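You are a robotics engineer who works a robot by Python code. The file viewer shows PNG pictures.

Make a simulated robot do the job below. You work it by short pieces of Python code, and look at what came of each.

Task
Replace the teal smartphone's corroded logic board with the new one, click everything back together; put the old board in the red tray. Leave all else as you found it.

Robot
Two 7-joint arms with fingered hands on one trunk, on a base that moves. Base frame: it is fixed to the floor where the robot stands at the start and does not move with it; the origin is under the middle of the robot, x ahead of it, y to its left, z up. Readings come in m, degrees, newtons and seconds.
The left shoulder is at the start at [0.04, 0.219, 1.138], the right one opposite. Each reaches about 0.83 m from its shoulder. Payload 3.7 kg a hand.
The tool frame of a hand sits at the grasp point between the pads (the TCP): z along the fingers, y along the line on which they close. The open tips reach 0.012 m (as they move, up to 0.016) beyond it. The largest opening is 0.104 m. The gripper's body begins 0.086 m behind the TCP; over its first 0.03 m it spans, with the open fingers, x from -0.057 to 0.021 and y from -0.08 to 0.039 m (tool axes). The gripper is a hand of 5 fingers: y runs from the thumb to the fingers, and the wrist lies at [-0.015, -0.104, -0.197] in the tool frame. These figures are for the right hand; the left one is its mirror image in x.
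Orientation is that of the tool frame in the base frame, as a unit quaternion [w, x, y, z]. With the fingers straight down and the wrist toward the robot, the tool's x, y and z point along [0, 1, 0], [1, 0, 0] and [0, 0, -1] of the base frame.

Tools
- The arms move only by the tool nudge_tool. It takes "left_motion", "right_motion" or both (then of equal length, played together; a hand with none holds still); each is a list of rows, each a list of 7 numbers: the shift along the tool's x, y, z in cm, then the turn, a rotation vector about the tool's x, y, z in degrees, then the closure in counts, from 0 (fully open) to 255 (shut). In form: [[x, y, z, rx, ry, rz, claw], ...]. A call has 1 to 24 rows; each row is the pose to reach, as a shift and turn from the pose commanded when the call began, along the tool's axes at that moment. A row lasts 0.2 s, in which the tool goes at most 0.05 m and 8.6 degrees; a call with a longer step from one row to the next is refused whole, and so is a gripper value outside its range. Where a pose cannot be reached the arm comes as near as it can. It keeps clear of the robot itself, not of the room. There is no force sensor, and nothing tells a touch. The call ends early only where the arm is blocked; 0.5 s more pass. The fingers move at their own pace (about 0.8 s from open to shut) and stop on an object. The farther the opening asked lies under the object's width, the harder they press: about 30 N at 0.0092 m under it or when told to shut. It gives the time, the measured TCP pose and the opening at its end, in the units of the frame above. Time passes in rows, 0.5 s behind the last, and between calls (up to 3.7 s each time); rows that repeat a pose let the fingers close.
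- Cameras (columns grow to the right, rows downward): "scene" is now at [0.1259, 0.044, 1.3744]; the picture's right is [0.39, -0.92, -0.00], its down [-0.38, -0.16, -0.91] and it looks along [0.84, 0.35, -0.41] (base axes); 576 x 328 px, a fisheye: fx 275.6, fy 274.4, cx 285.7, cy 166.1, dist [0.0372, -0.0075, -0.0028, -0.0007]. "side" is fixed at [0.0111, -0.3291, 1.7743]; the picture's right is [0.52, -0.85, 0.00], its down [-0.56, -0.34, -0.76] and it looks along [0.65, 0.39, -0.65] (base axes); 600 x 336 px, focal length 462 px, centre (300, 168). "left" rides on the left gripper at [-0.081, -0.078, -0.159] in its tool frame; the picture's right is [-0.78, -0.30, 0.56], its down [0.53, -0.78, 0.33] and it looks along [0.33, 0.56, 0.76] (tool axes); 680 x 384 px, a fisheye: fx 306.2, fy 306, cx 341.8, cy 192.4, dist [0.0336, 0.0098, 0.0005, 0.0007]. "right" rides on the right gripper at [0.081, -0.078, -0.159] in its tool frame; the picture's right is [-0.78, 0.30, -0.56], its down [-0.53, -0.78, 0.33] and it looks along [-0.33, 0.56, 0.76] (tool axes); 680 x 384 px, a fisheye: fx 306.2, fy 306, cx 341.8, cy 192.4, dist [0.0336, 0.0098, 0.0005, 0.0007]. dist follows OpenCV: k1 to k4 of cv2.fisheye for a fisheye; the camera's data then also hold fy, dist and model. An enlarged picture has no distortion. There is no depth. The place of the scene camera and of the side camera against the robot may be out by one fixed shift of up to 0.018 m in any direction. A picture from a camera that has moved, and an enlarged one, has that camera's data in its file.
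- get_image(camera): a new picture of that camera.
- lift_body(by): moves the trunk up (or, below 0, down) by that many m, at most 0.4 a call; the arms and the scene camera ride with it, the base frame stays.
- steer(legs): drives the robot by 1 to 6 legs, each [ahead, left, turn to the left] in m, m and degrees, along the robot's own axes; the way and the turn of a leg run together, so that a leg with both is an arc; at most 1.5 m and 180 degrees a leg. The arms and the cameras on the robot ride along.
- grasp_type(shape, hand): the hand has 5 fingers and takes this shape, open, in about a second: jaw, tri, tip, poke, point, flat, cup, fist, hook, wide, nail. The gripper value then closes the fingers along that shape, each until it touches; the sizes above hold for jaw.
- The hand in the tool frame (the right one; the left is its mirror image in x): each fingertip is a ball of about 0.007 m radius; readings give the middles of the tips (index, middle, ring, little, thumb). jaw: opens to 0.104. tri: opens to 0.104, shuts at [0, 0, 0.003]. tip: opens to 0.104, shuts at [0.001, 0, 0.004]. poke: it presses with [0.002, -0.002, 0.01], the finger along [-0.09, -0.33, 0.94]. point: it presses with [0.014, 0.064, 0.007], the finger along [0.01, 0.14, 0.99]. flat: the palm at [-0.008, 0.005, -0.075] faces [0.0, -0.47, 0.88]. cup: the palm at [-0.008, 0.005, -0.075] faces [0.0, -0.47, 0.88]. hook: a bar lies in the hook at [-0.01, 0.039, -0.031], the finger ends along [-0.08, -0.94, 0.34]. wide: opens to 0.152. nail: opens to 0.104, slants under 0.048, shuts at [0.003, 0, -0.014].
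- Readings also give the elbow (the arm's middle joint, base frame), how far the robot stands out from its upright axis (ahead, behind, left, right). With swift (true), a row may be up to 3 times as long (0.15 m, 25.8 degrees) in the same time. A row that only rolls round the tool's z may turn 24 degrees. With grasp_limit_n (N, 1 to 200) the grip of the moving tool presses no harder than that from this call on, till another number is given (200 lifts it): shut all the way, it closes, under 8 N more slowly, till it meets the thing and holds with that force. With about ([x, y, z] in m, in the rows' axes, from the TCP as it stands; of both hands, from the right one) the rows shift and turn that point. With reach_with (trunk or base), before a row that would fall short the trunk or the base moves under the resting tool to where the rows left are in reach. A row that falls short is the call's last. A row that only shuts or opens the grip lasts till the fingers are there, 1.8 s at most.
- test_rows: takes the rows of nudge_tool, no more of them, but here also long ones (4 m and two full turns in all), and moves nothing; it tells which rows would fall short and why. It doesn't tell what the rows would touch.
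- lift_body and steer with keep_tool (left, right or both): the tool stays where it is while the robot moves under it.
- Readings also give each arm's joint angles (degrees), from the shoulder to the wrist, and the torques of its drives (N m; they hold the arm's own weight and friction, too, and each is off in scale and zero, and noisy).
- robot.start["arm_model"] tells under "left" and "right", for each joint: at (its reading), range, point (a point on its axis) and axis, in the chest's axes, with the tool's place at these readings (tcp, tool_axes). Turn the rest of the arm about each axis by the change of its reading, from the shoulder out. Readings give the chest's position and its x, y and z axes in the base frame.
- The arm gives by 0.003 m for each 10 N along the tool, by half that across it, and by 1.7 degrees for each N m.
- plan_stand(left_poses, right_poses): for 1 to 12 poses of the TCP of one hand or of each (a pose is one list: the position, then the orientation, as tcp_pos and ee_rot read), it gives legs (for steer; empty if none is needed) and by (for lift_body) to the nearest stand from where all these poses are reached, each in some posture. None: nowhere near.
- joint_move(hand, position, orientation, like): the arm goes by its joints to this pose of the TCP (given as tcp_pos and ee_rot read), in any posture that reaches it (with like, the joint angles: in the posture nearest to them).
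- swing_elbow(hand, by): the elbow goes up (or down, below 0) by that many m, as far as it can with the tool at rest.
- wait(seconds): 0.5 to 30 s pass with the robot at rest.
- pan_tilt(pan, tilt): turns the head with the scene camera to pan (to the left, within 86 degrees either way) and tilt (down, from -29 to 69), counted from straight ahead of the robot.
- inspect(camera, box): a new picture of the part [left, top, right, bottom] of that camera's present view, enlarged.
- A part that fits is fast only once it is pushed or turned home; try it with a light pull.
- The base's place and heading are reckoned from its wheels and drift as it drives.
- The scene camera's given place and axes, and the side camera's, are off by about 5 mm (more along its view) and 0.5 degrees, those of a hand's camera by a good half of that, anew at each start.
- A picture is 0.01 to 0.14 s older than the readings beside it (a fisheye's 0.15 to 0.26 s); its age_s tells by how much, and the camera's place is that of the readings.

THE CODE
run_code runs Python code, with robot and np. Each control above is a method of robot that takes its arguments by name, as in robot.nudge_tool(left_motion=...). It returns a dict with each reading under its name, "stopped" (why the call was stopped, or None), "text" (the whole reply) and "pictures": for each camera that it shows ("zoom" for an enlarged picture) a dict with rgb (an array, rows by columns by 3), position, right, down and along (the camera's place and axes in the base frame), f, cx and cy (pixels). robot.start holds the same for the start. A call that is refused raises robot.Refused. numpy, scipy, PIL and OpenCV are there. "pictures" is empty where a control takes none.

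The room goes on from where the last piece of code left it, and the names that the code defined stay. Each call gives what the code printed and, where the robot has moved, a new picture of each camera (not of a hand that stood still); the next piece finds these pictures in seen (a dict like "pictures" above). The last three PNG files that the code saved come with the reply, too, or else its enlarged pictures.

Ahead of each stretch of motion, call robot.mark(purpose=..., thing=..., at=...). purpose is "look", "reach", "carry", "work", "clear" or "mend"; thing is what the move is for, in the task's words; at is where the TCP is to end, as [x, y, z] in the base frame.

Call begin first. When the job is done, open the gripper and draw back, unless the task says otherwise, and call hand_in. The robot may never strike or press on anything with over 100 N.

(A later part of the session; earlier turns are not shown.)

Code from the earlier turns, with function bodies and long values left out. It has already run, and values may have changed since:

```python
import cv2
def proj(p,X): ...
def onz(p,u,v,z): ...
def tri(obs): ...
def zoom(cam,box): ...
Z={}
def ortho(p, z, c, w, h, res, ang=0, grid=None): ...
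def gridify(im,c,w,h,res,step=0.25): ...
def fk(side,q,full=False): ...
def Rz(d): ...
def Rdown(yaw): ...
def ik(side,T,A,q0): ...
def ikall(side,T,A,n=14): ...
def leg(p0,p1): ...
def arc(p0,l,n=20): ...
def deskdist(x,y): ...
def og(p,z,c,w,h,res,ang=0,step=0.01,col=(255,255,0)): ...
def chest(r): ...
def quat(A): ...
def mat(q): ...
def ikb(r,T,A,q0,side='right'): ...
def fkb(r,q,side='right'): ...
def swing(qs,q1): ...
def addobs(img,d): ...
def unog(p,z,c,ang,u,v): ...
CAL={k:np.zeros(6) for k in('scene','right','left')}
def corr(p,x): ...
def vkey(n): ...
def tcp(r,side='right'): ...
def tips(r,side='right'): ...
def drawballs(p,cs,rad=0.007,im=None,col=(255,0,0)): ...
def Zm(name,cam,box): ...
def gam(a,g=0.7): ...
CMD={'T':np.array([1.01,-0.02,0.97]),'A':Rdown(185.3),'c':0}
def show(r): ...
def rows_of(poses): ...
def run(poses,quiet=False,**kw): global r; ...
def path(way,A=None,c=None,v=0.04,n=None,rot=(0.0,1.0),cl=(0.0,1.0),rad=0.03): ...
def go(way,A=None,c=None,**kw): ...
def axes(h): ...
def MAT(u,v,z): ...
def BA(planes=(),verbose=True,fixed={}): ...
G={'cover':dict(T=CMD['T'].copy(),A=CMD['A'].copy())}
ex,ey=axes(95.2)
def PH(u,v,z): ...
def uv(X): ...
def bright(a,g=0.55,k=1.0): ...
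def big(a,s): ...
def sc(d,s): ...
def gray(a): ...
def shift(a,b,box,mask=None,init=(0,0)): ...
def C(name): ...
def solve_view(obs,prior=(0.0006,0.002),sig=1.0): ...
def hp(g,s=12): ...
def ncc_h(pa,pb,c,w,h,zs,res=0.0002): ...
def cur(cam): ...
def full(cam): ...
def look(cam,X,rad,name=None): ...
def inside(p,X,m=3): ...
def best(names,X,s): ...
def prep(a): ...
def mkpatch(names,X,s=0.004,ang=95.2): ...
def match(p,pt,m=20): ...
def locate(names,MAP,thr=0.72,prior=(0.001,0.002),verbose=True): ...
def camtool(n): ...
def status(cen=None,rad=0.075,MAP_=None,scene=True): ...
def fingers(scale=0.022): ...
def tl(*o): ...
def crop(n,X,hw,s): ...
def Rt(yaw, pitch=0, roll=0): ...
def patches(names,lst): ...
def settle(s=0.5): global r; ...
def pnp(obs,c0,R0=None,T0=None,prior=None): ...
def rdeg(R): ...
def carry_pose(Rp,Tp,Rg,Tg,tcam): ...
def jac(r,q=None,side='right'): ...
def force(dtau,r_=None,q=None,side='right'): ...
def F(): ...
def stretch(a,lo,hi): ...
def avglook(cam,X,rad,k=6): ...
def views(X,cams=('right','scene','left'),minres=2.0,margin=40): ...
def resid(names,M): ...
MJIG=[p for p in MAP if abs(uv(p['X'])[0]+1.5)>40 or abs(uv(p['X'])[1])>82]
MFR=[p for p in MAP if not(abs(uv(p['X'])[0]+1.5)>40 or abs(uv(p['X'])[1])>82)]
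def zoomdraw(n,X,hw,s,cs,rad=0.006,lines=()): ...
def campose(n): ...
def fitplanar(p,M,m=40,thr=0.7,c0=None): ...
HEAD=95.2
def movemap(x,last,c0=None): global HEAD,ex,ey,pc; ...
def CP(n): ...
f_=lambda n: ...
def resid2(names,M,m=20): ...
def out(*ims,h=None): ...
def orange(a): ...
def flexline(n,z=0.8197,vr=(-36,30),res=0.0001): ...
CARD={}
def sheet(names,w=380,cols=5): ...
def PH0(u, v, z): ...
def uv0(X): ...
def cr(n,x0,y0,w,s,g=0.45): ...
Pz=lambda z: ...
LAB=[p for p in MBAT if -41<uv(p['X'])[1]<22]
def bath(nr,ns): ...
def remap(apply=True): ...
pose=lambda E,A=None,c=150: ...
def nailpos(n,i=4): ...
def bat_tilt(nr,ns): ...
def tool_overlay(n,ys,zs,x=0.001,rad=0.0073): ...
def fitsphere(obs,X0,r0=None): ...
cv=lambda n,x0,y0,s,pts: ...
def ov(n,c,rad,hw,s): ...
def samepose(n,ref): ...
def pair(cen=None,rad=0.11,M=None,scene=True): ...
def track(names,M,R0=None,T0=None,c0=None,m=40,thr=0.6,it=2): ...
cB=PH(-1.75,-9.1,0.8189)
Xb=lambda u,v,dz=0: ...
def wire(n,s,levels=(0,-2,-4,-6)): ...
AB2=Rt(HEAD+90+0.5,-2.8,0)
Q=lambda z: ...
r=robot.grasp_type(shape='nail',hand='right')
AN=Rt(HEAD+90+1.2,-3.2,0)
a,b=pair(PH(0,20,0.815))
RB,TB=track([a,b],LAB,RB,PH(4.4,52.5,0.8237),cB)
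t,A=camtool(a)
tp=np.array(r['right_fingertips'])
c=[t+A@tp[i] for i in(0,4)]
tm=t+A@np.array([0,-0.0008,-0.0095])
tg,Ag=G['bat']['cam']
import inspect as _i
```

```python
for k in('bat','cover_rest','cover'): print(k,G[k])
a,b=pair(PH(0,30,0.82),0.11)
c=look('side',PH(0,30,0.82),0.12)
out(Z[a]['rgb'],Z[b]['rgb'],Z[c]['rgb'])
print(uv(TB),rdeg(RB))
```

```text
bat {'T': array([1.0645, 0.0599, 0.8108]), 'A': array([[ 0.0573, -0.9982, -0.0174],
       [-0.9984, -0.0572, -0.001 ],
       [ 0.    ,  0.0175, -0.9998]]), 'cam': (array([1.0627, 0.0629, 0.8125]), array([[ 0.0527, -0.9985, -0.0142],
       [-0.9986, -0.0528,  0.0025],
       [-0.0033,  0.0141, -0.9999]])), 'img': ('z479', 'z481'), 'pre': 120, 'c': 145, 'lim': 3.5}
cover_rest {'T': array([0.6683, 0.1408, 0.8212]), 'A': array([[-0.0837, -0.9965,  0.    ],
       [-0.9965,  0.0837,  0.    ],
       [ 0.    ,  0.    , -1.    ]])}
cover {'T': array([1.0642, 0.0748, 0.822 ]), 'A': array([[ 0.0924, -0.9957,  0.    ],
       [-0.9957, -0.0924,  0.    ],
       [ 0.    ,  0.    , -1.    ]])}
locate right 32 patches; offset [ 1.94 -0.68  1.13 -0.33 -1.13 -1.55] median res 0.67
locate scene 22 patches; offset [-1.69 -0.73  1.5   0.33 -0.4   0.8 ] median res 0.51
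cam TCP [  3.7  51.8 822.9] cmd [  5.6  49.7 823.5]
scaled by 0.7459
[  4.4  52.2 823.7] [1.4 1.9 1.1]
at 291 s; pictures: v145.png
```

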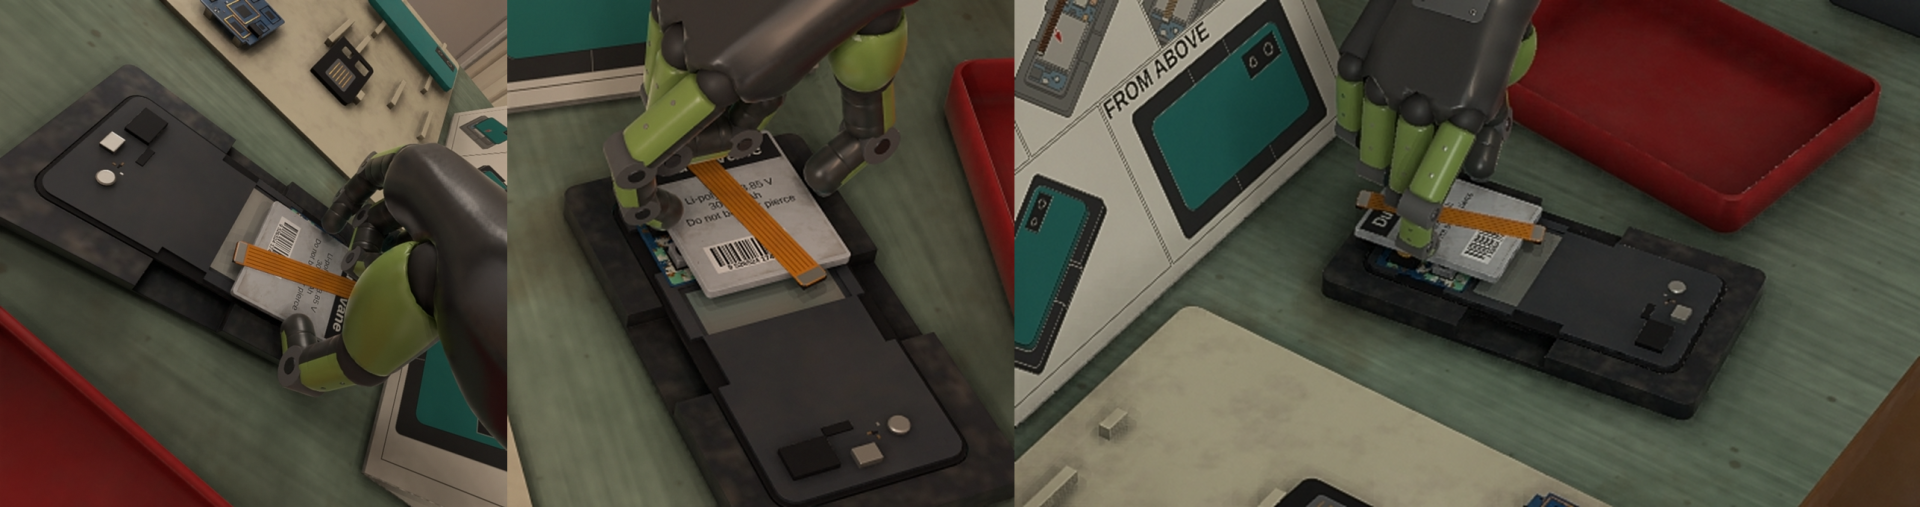

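```python
P=PH(5.1,50.0,0.8157)
robot.mark(purpose='reach',thing='battery',at=[float(x) for x in P])
H=(CMD['T']+P)/2
run([(H,AN,120),(P,AN,120),(P,AN,120),(P,AN,145)],grasp_limit_n=3.5)
F()
a,b=pair(PH(0,40,0.82),0.10)
R1,T1=track([a,b],LAB,RB,TB,cB)
t,A=camtool(a);tp=np.array(r['right_fingertips']);print('tips',uv(t+A@tp[0]),uv(t+A@tp[4]),'mid-bat',np.round(uv(t+A@(tp[0]+tp[4])/2)-uv(T1),1))
c=look('side',PH(0,45,0.82),0.08)
out(Z[a]['rgb'],Z[b]['rgb'],Z[c]['rgb'])
```

```text
t 292.1 stop None tcp [1.0682 0.1204 0.8158] err mm [ 0.8 -1.   0.1] deg [-0.05  0.2  -0.02] w 0.0549 
  tips [0.0, 0.0329, -0.0098] [-0.009, -0.0042, -0.0505] [0.0003, -0.0355, -0.0096] 
  q [62.6, 52.4, -66.4, 59.6, 115.9, -80.0, -89.4] tau [10.85, 5.47, 5.16, 1.75, 0.34, 0.03, -0.05] chest [0.7907, -0.4232, 1.1386]
  F [-0.3 -0.2 -1.8]
locate right 25 patches; offset [ 1.57 -0.36  0.98 -1.45 -0.77 -1.87] median res 0.69
locate scene 18 patches; offset [-2.4  -0.9   1.88  0.29  0.75  0.84] median res 0.52
cam TCP [  3.5  51.9 816.6] cmd [  5.1  50.  815.7]
track 16 obs; centre [  4.3  52.2 823.8] moved [ 6.  61.3  4.9] rot [1.4 1.7 0.9] res 0.1
tips [-28.8  51.2 828.2] [ 39.4  52.3 824.3] mid-bat [ 1.  -0.5  2.4]
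scaled by 0.7459
at 292 s; pictures: scene, right, side, v146.png
```

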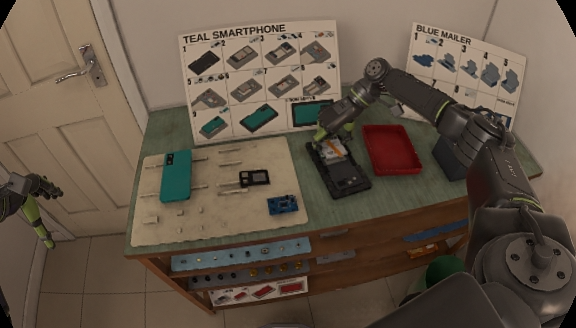

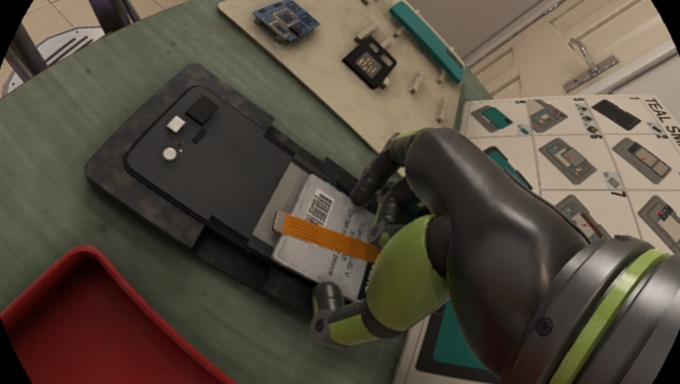

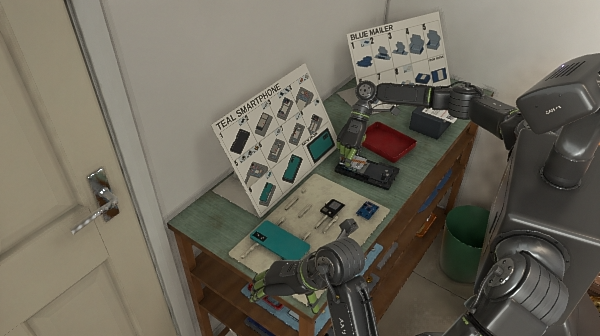

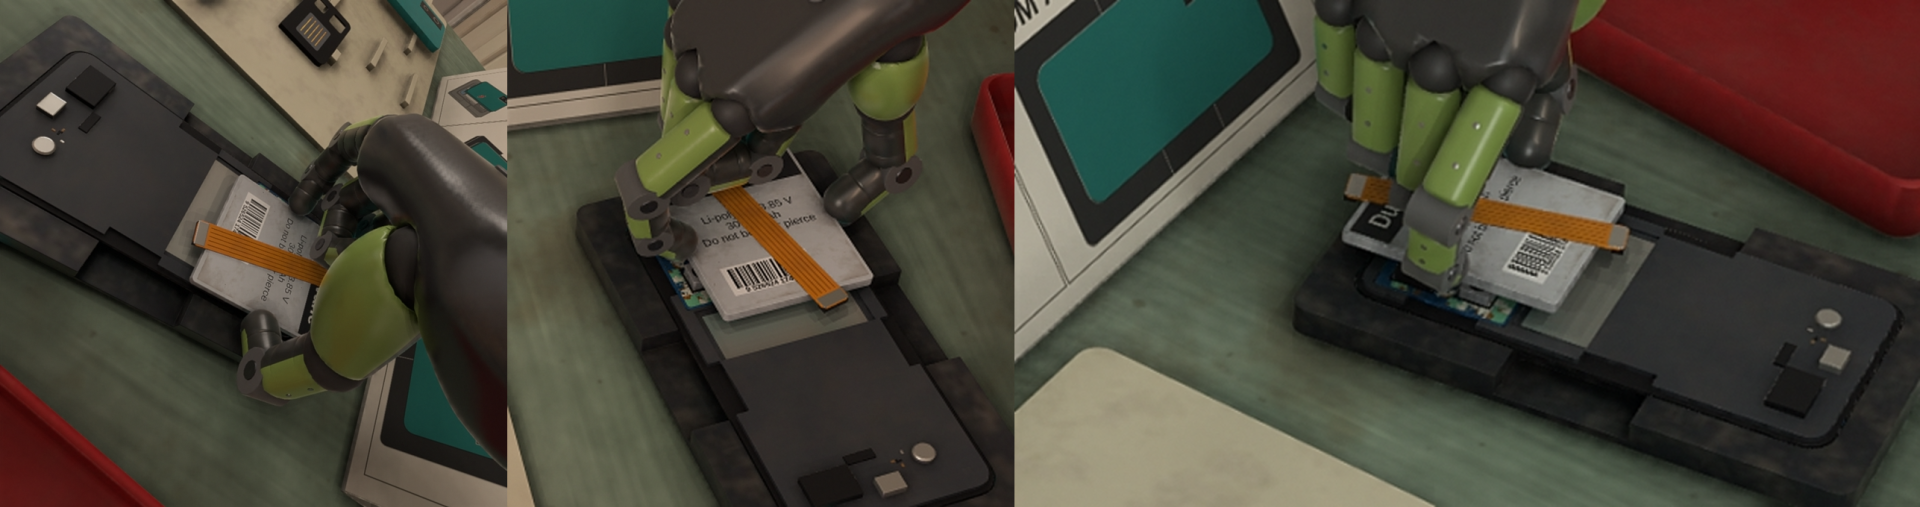

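```python
G['bat5']=dict(T=CMD['T'].copy(),A=AN.copy(),cam=camtool(a),part=(R1,T1))
P0=CMD['T'].copy();P=P0+[0,0,0.012]
robot.mark(purpose='carry',thing='battery',at=[float(x) for x in P])
go([P],n=6)
F()
a,b=pair(PH(0,40,0.825),0.10)
R2,T2=track([a,b],LAB,R1,T1+[0,0,0.010],cB)
c=look('side',PH(0,45,0.825),0.08)
out(Z[a]['rgb'],Z[b]['rgb'],Z[c]['rgb'])
```

```text
t 293.5 stop None tcp [1.0674 0.1207 0.8269] err mm [-0.  -0.7 -0.8] deg [ 0.12  0.05 -0.03] w 0.0543 
  tips [0.0, 0.0329, -0.0098] [-0.0098, -0.0043, -0.0536] [0.0001, -0.0345, -0.0098] 
  q [63.4, 53.0, -66.0, 60.9, 115.7, -80.7, -88.1] tau [11.96, 5.7, 6.27, 1.99, 0.66, -0.05, -0.02] chest [0.7909, -0.4228, 1.1386]
  F [-0.1 -0.4  1.3]
locate right 26 patches; offset [ 1.76 -0.23  2.85 -1.53 -1.64 -1.53] median res 0.59
locate scene 16 patches; offset [-1.59 -0.67  1.87  0.58 -0.45  0.71] median res 0.57
cam TCP [  3.5  51.9 827. ] cmd [  5.1  50.  827.7]
track 16 obs; centre [  4.6  52.2 831.1] moved [ 6.3 61.3 12.2] rot [15.3  3.3 -0. ] res 0.3
scaled by 0.7459
at 295 s; pictures: scene, right, side, v147.png
```

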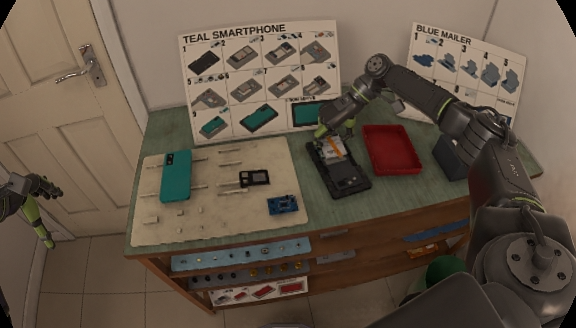

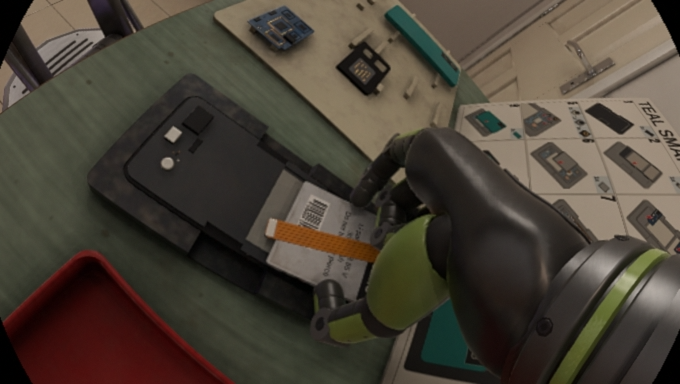

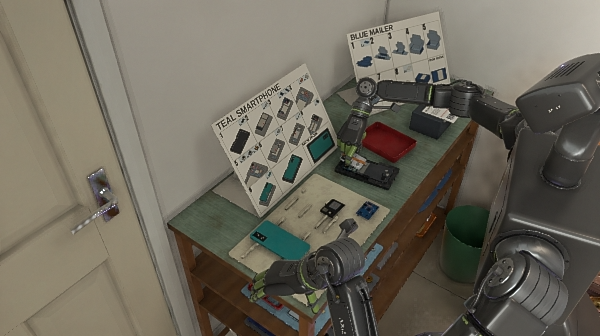

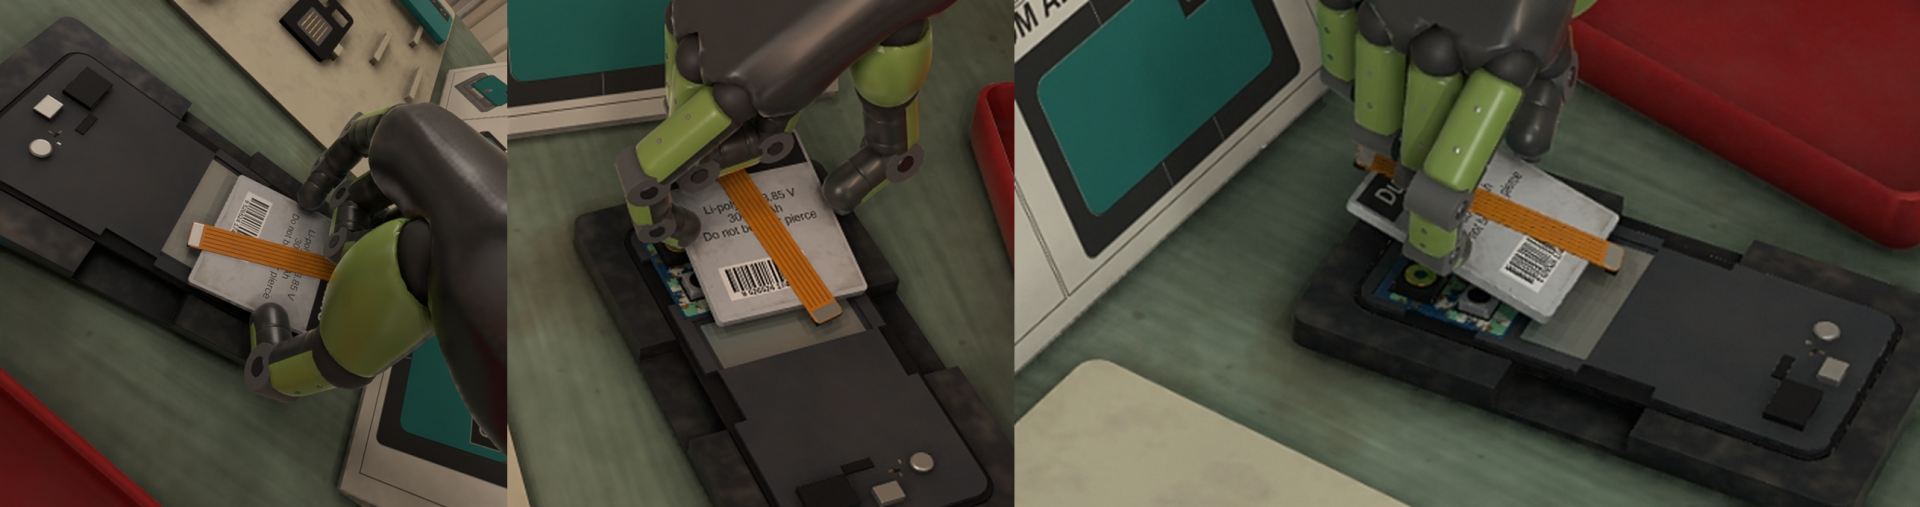

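```python
t,A=camtool(a);tp=np.array(r['right_fingertips']);Xi=t+A@tp[0];Xt=t+A@tp[4]
print('tips',uv(Xi),uv(Xt),'in battery frame',np.round(uv(cB+R2.T@(Xi-T2))-uv(cB),1),np.round(uv(cB+R2.T@(Xt-T2))-uv(cB),1))
ims=[]
for cam,X in(('right',Xi),('right',Xt),('scene',Xi),('scene',Xt),('side',Xi)):
    n=avglook(cam,X-[0,0,0.005],0.022,4);ims.append(cv2.resize(gam(Z[n]['rgb']),(600,600),interpolation=cv2.INTER_CUBIC))
out(np.vstack([np.hstack(ims[:3]),np.hstack(ims[3:]+[ims[0]*0])]))
```

```text
tips [-28.8  51.2 838.6] [ 38.5  52.5 834.9] in battery frame [-33.8   0.7   5.6] [33.6  1.6  5.6]
at 295 s; pictures: v148.png
```

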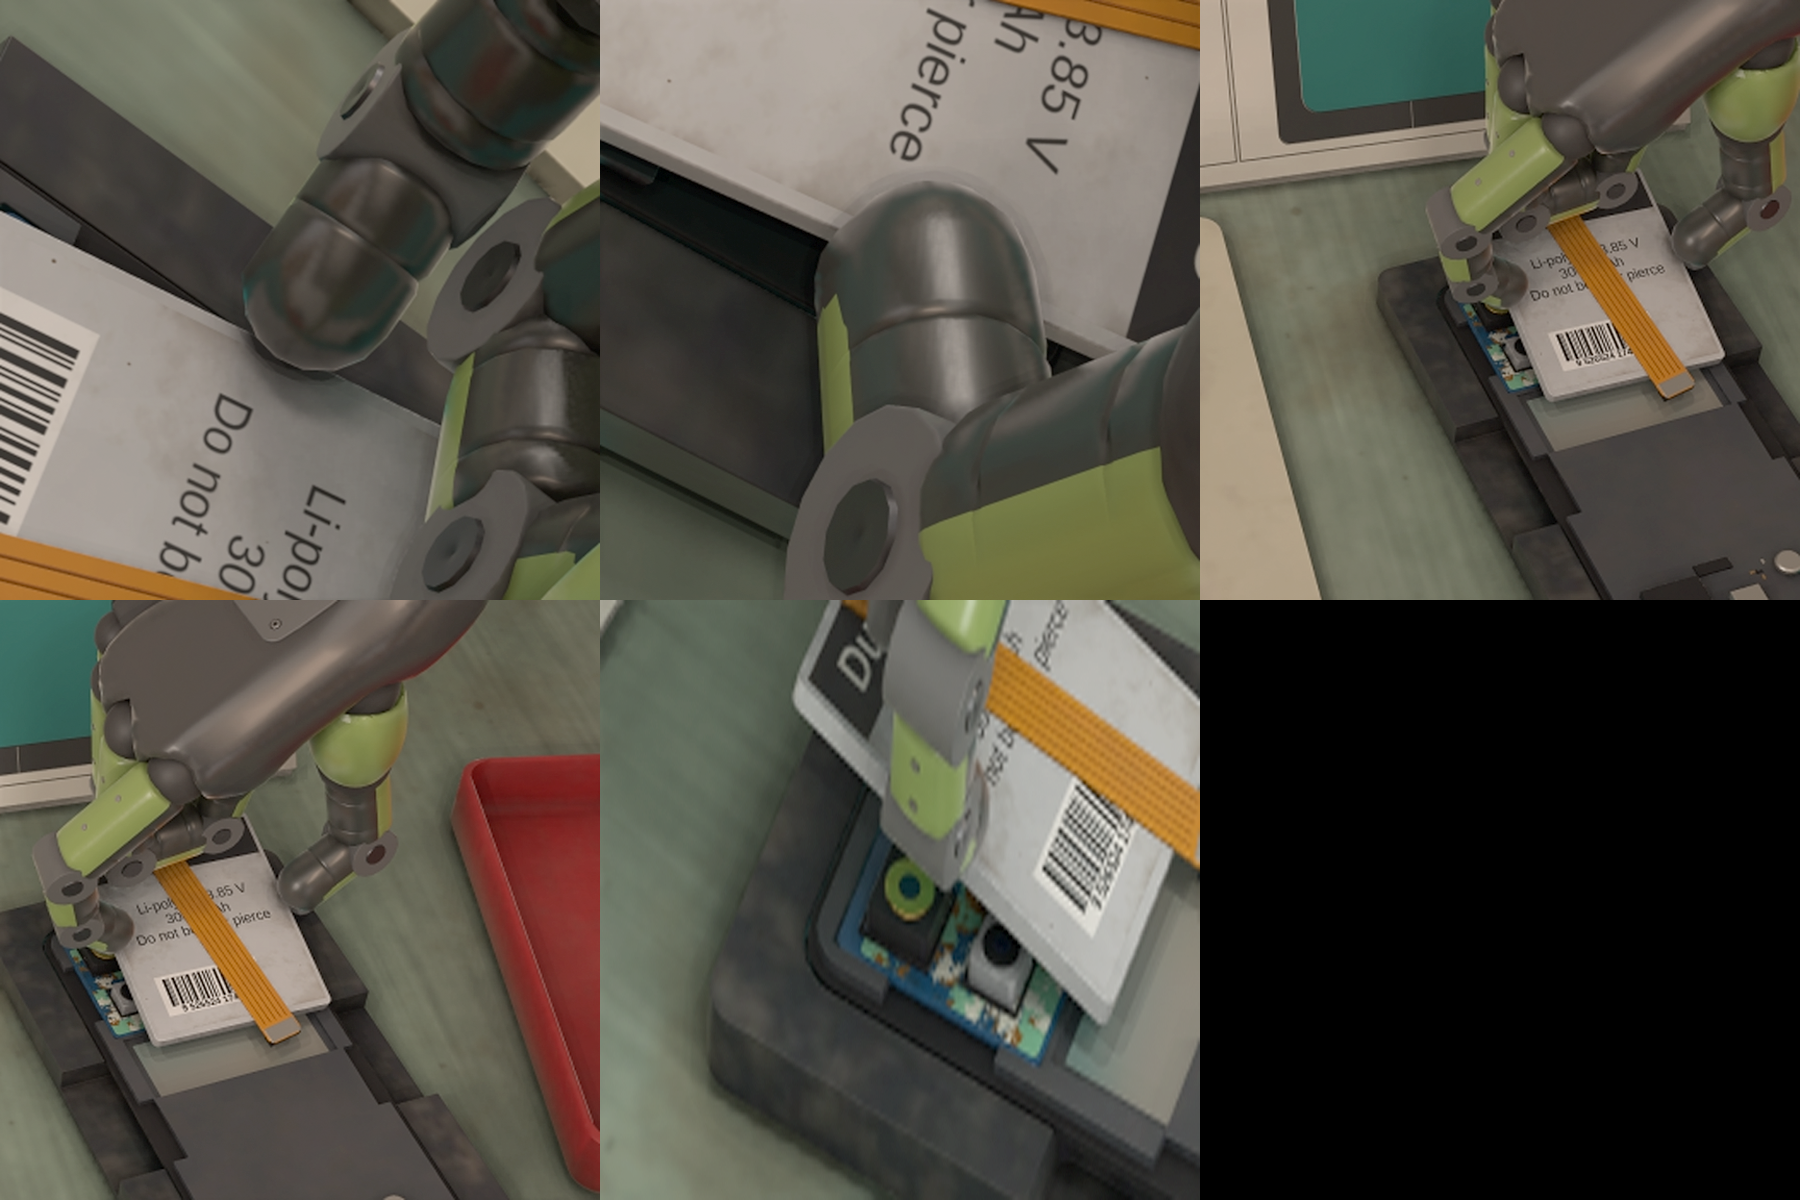

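```python
P=CMD['T']+[0,0,0.008]
robot.mark(purpose='carry',thing='battery',at=[float(x) for x in P])
go([P],n=4)
F()
a,b=pair(PH(0,40,0.83),0.10)
R3,T3=track([a,b],LAB,R2,T2+[0,0,0.008],cB)
t,A=camtool(a);tp=np.array(r['right_fingertips']);Xi=t+A@tp[0];Xt=t+A@tp[4]
print('tips in battery frame',np.round(uv(cB+R3.T@(Xi-T3))-uv(cB),1),np.round(uv(cB+R3.T@(Xt-T3))-uv(cB),1))
c=look('side',PH(0,45,0.83),0.08)
out(Z[a]['rgb'],Z[b]['rgb'],Z[c]['rgb'])
```

```text
t 296.5 stop None tcp [1.0671 0.1235 0.8367] err mm [-0.3  2.1  1. ] deg [ 0.12  0.05 -0.03] w 0.0543 
  tips [0.0, 0.0329, -0.0098] [-0.0098, -0.0043, -0.0536] [0.0001, -0.0345, -0.0098] 
  q [64.1, 53.3, -65.7, 61.5, 115.6, -81.4, -87.2] tau [11.43, 5.89, 6.36, 2.22, 0.64, 0.05, 0.02] chest [0.7909, -0.4227, 1.1386]
  F [-0.3 -0.1  0.9]
locate right 29 patches; offset [ 2.41 -1.26  2.19 -0.92 -0.91 -2.68] median res 0.73
locate scene 19 patches; offset [-1.51 -0.72  1.87  0.47 -0.49  0.62] median res 0.62
cam TCP [  3.2  52.5 836.2] cmd [  5.1  50.  835.7]
track 16 obs; centre [  4.1  53.  838.4] moved [ 5.8 62.1 19.5] rot [28.8  3.3 -0.6] res 0.1
tips in battery frame [-33.7   2.7   6.9] [33.7  3.7  6.7]
scaled by 0.7459
at 297 s; pictures: scene, right, side, v149.png
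```

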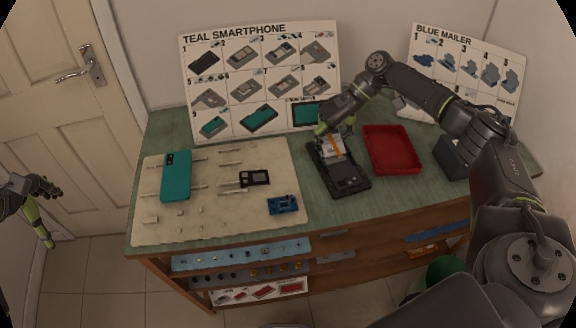

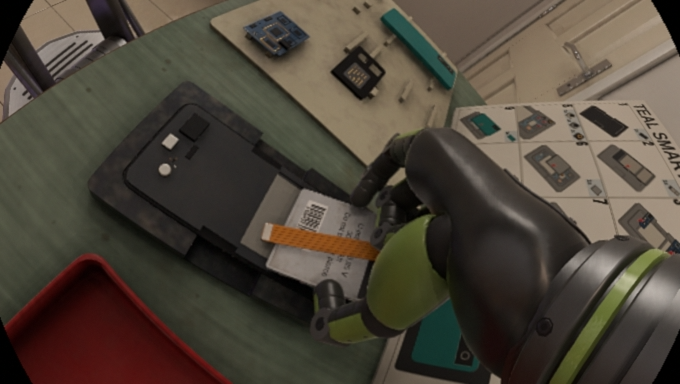

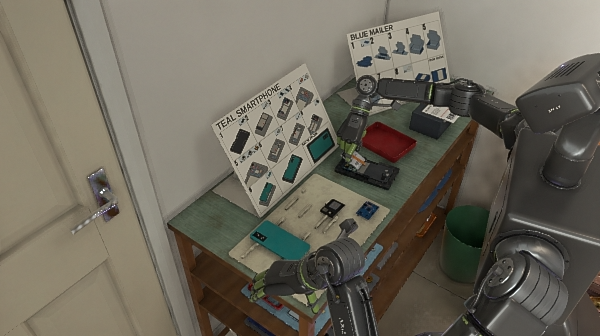

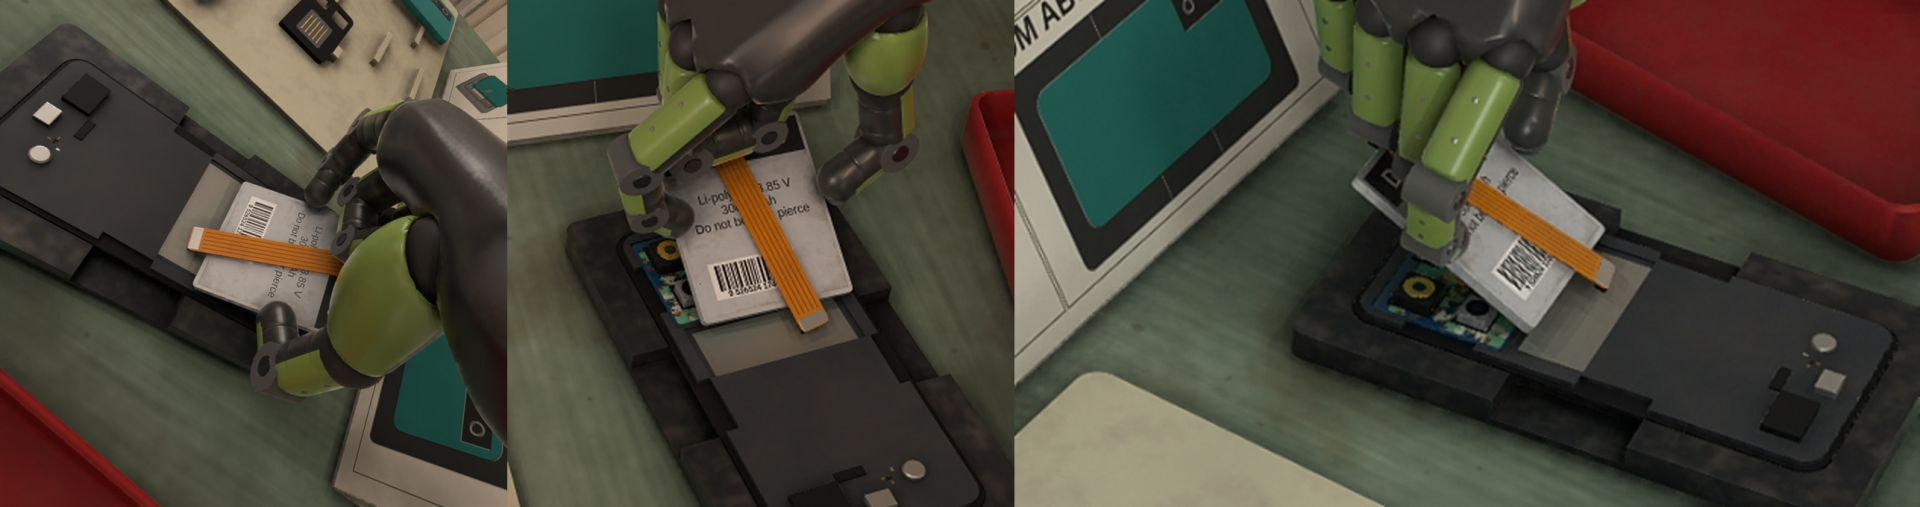

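```python
P=PH(5.1,50.0,0.8190)
robot.mark(purpose='mend',thing='battery',at=[float(x) for x in P])
ps=path([P],n=7)
run(ps+[(P,AN,145),(P,AN,115)])
F()
a,b=pair(PH(0,40,0.82),0.10)
R4,T4=track([a,b],LAB,RB,TB,cB)
t,A=camtool(a);tp=np.array(r['right_fingertips']);Xi=t+A@tp[0];Xt=t+A@tp[4]
print('tips in battery frame',np.round(uv(cB+R4.T@(Xi-T4))-uv(cB),1),np.round(uv(cB+R4.T@(Xt-T4))-uv(cB),1))
c=look('side',PH(0,45,0.82),0.08)
out(Z[a]['rgb'],Z[b]['rgb'],Z[c]['rgb'])
```

```text
t 299.6 stop None tcp [1.0667 0.121  0.8179] err mm [-0.7 -0.4 -1.1] deg [ 0.12  0.05 -0.03] w 0.0572 
  tips [-0.0001, 0.0358, -0.0068] [-0.008, -0.0042, -0.0466] [0.0002, -0.0372, -0.0085] 
  q [62.4, 52.3, -65.5, 60.0, 115.3, -80.3, -88.9] tau [11.23, 6.05, 6.25, 2.44, 0.67, -0.01, -0.01] chest [0.7909, -0.4227, 1.1386]
  F [-0.5 -0.4  0.7]
locate right 25 patches; offset [ 2.08 -1.08  1.62 -1.81 -3.08 -1.72] median res 0.67
locate scene 18 patches; offset [-2.12 -0.68  1.47  0.37  0.23  0.72] median res 0.47
cam TCP [  2.5  52.2 818.7] cmd [  5.1  50.  819. ]
track 21 obs; centre [  3.9  57.7 823.8] moved [ 5.6 66.8  4.9] rot [0.2 2.1 1.3] res 0.1
tips in battery frame [-37.   -5.4   2.3] [36.  -5.8  2.7]
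scaled by 0.7459
at 300 s; pictures: scene, right, side, v150.png
```

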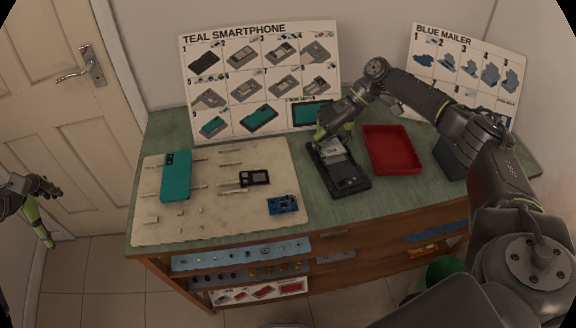

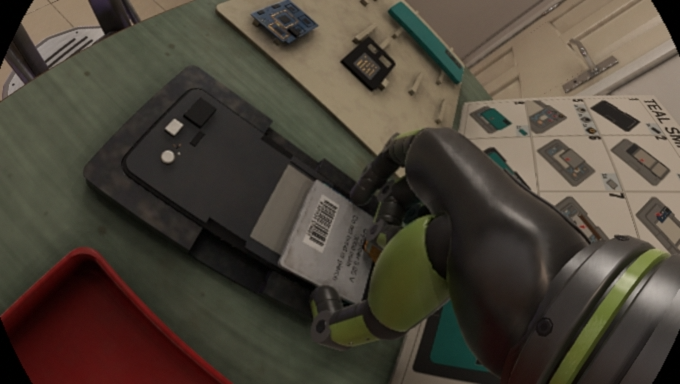

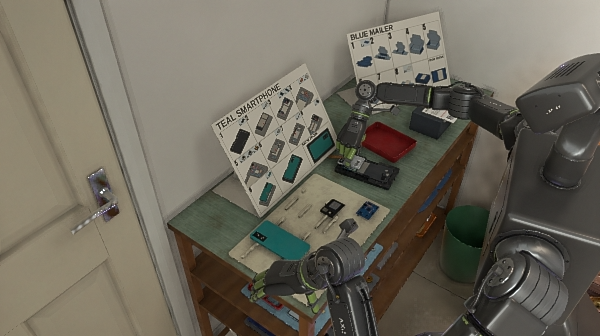

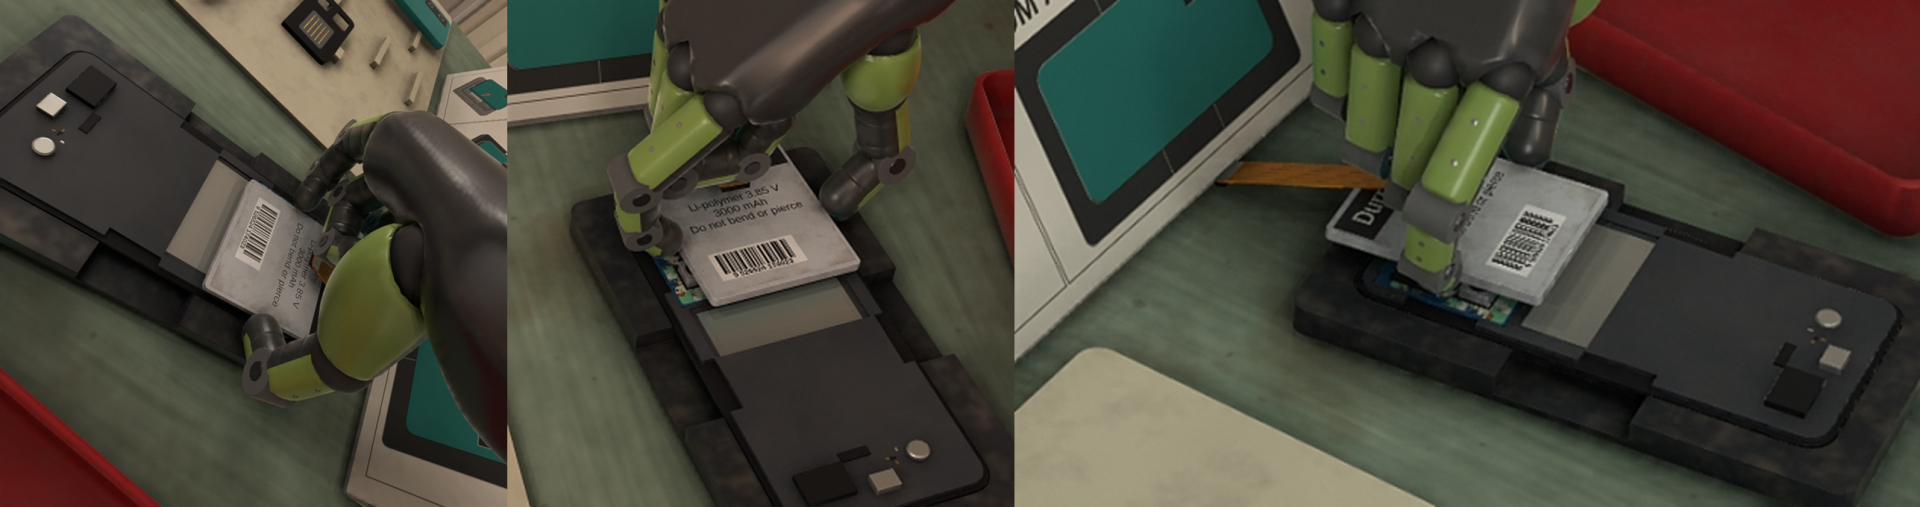

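```python
n1=avglook('side',PH(-10,110,0.815),0.07,4)
n2=avglook('scene',PH(-5,100,0.815),0.08,4)
n3=avglook('right',PH(-5,85,0.825),0.06,4)
n4=look('left',PH(-5,100,0.815),0.15) if inside(C(full('left')),np.array([PH(-5,100,0.815)])) else n3
out(np.vstack([np.hstack([cv2.resize(gam(Z[n]['rgb']),(800,800),interpolation=cv2.INTER_CUBIC) for n in p]) for p in((n1,n2),(n3,n4))]))
print(n1,n2,n3,n4,[Z[n]['rgb'].shape for n in(n1,n2,n3,n4)])
```

```text
z565 z569 z573 z573 [(336, 600, 3), (576, 576, 3), (680, 680, 3), (680, 680, 3)]
at 300 s; pictures: v151.png
```

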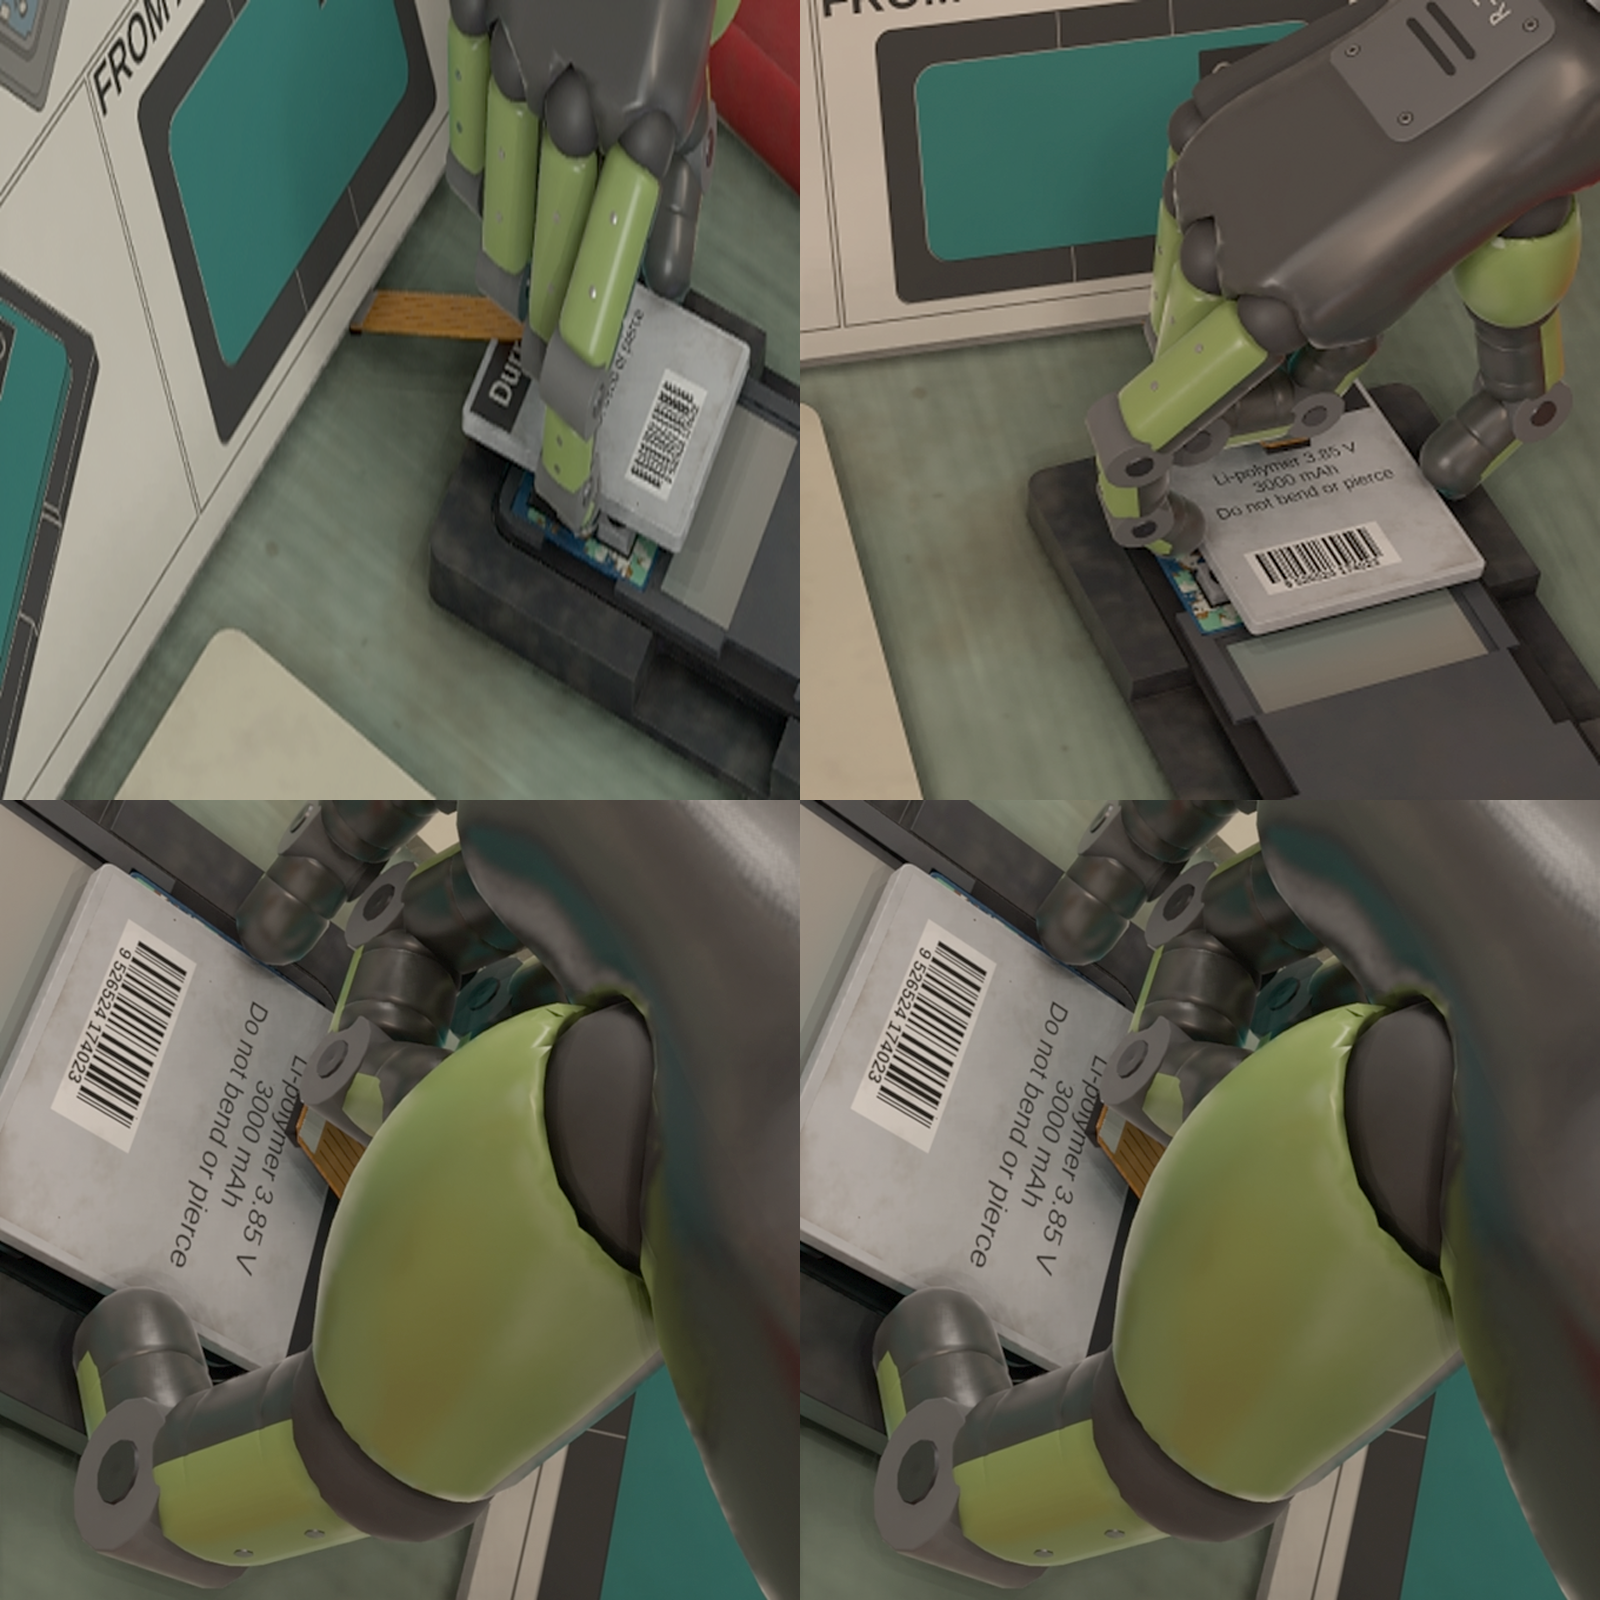

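```python
print(CAL.keys(),G['flex'])
a,b=pair(PH(0,40,0.82),0.10)
n3=avglook('right',PH(0,58,0.845),0.02,4)
n2=avglook('scene',PH(0,58,0.845),0.03,4)
s0=look('side',PH(0,30,0.815),0.11);locate([s0],MJIG+MFR,0.55)
n1=avglook('side',PH(-10,115,0.81),0.04,4)
print(vkey(a),vkey(n3),vkey(b),vkey(n2),vkey(s0),vkey(n1))
print([Z[n]['rgb'].shape for n in(n3,n2,n1)])
out(gam(Z[n3]['rgb']),gam(Z[n2]['rgb']),h=680);out(big(gam(Z[n1]['rgb']),2))
```

```text
dict_keys(['scene', 'right', 'left', 'side']) {'T': array([1.0602, 0.0659, 0.8077]), 'cam': (array([1.0574, 0.0675, 0.81  ]), array([[ 0.089 , -0.996 , -0.0007],
       [-0.996 , -0.089 ,  0.0022],
       [-0.0023,  0.0005, -1.    ]])), 'img': 'z168', 'img1': 'z167'}
locate right 26 patches; offset [ 2.01 -1.03  1.55 -1.83 -2.77 -1.25] median res 0.64
locate scene 18 patches; offset [-1.95 -0.82  1.31  0.15 -0.08  0.68] median res 0.44
cam TCP [  2.6  52.2 818.8] cmd [  5.1  50.  819. ]
locate: too few 2
('right', np.float64(1.1601), np.float64(0.0483), np.float64(0.973)) ('right', np.float64(1.1601), np.float64(0.0483), np.float64(0.973)) ('scene', np.float64(0.8125), np.float64(-0.3147), np.float64(1.3286)) ('scene', np.float64(0.8125), np.float64(-0.3147), np.float64(1.3286)) ('side', np.float64(0.0111), np.float64(-0.3291), np.float64(1.7743)) ('side', np.float64(0.0111), np.float64(-0.3291), np.float64(1.7743))
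[(680, 680, 3), (576, 576, 3), (336, 600, 3)]
at 300 s; pictures: v152.png, v153.png
```

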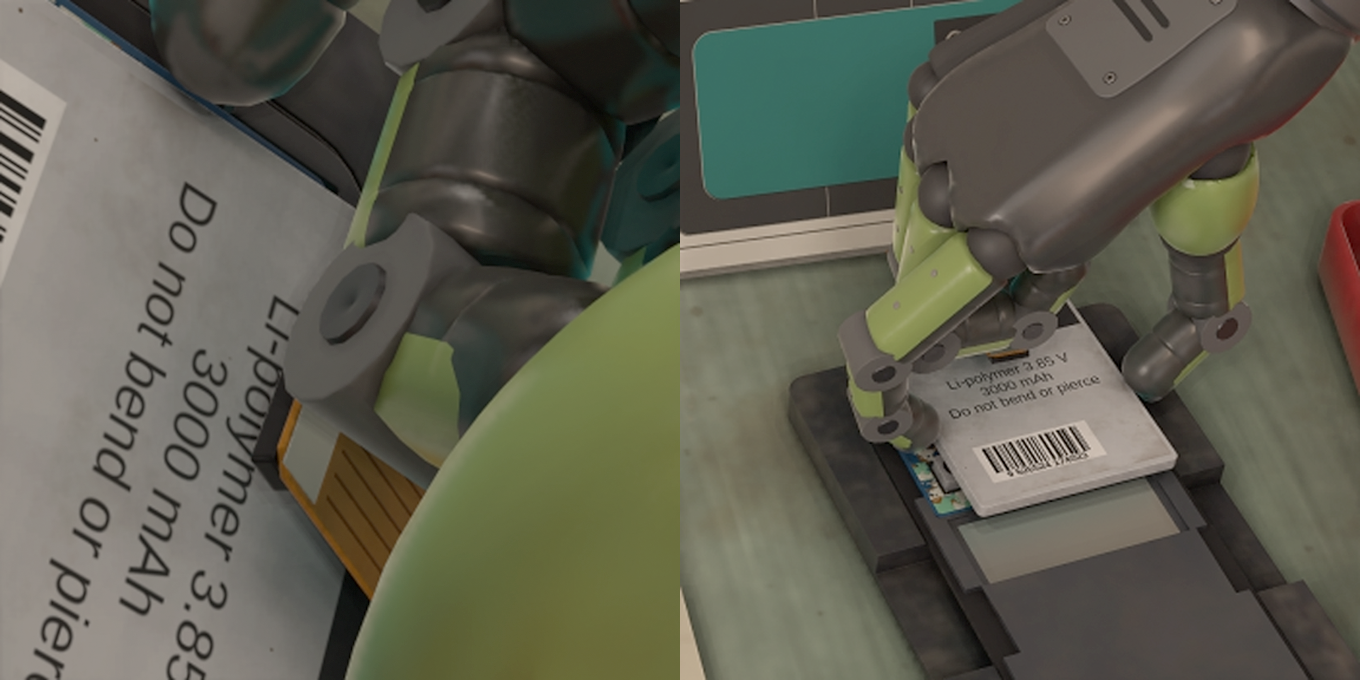

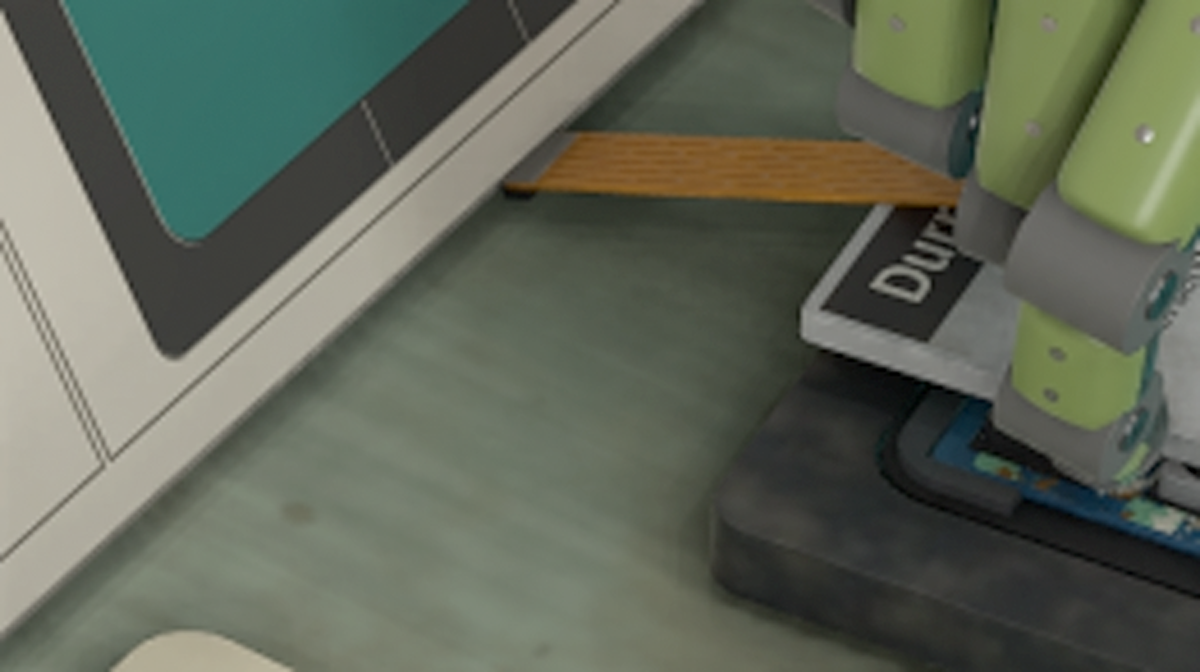

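```python
k=576/680
NR,e=tri([(C(n3),279,461),(C(n2),347*k,352*k)]);print('near right',uv(NR),e)
NL=onz(C(n2),310*k,357*k,NR[2]);print('near left',uv(NL))
# side camera check on the battery's far-left top corner
Xb=T4+R4@(ex*-0.03015+ey*0.0361);print('battery corner',uv(Xb),proj(C(n1),Xb)*2,uv(onz(C(n1),803/2,308/2,Xb[2])))
for z in(0.803,0.805):print(z,uv(onz(C(n1),505/2,185/2,z)),uv(onz(C(n1),572/2,132/2,z)))
print('left edge at battery end',uv(onz(C(n1),892/2,204/2,0.824)))
X2=onz(C(n3),368,598,0.838);print('right edge',[uv(onz(C(n3),368,598,z)) for z in(0.832,0.835,0.838)])
print(CARD)
```

```text
near right [  5.4  61.9 835.8] [0.4, 0.4]
near left [ -5.1  63.  835.8]
battery corner [-27.1  93.1 825.1] [713.0106 375.2619] [-11.   88.9 825.1]
0.803 [ 18.1 140.5 803. ] [ 31.2 137.6 803. ]
0.805 [ 15.9 139.5 805. ] [ 28.9 136.7 805. ]
left edge at battery end [ 12.7  88.1 824. ]
right edge [array([  8.4,  75.2, 832. ]), array([ 10.2,  73.1, 835. ]), array([ 11.9,  70.9, 838. ])]
{'TL': array([0.7358, 0.3798, 1.0756]), 'TR': array([1.142 , 0.338 , 1.0775]), 'BL': array([0.7219, 0.2332, 0.8198]), 'BR': array([1.1281, 0.1914, 0.8216])}
at 300 s; pictures: none, as the robot has not moved
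```

```python
nr=look('right',PH(50,130,0.82),0.07)
ns=look('scene',PH(0,140,0.83),0.11)
out(gam(Z[nr]['rgb']),gam(Z[ns]['rgb']),h=900)
print(Z[nr]['rgb'].shape,Z[ns]['rgb'].shape)
for k_,X in CARD.items(): print(k_,uv(X))
```

```text
(680, 680, 3) (576, 576, 3)
TL [-311.2  326.9 1075.6]
TR [  92.   261.9 1077.5]
BL [-333.5  181.4  819.8]
BR [ 69.7 116.4 821.6]
at 300 s; pictures: v154.png
```

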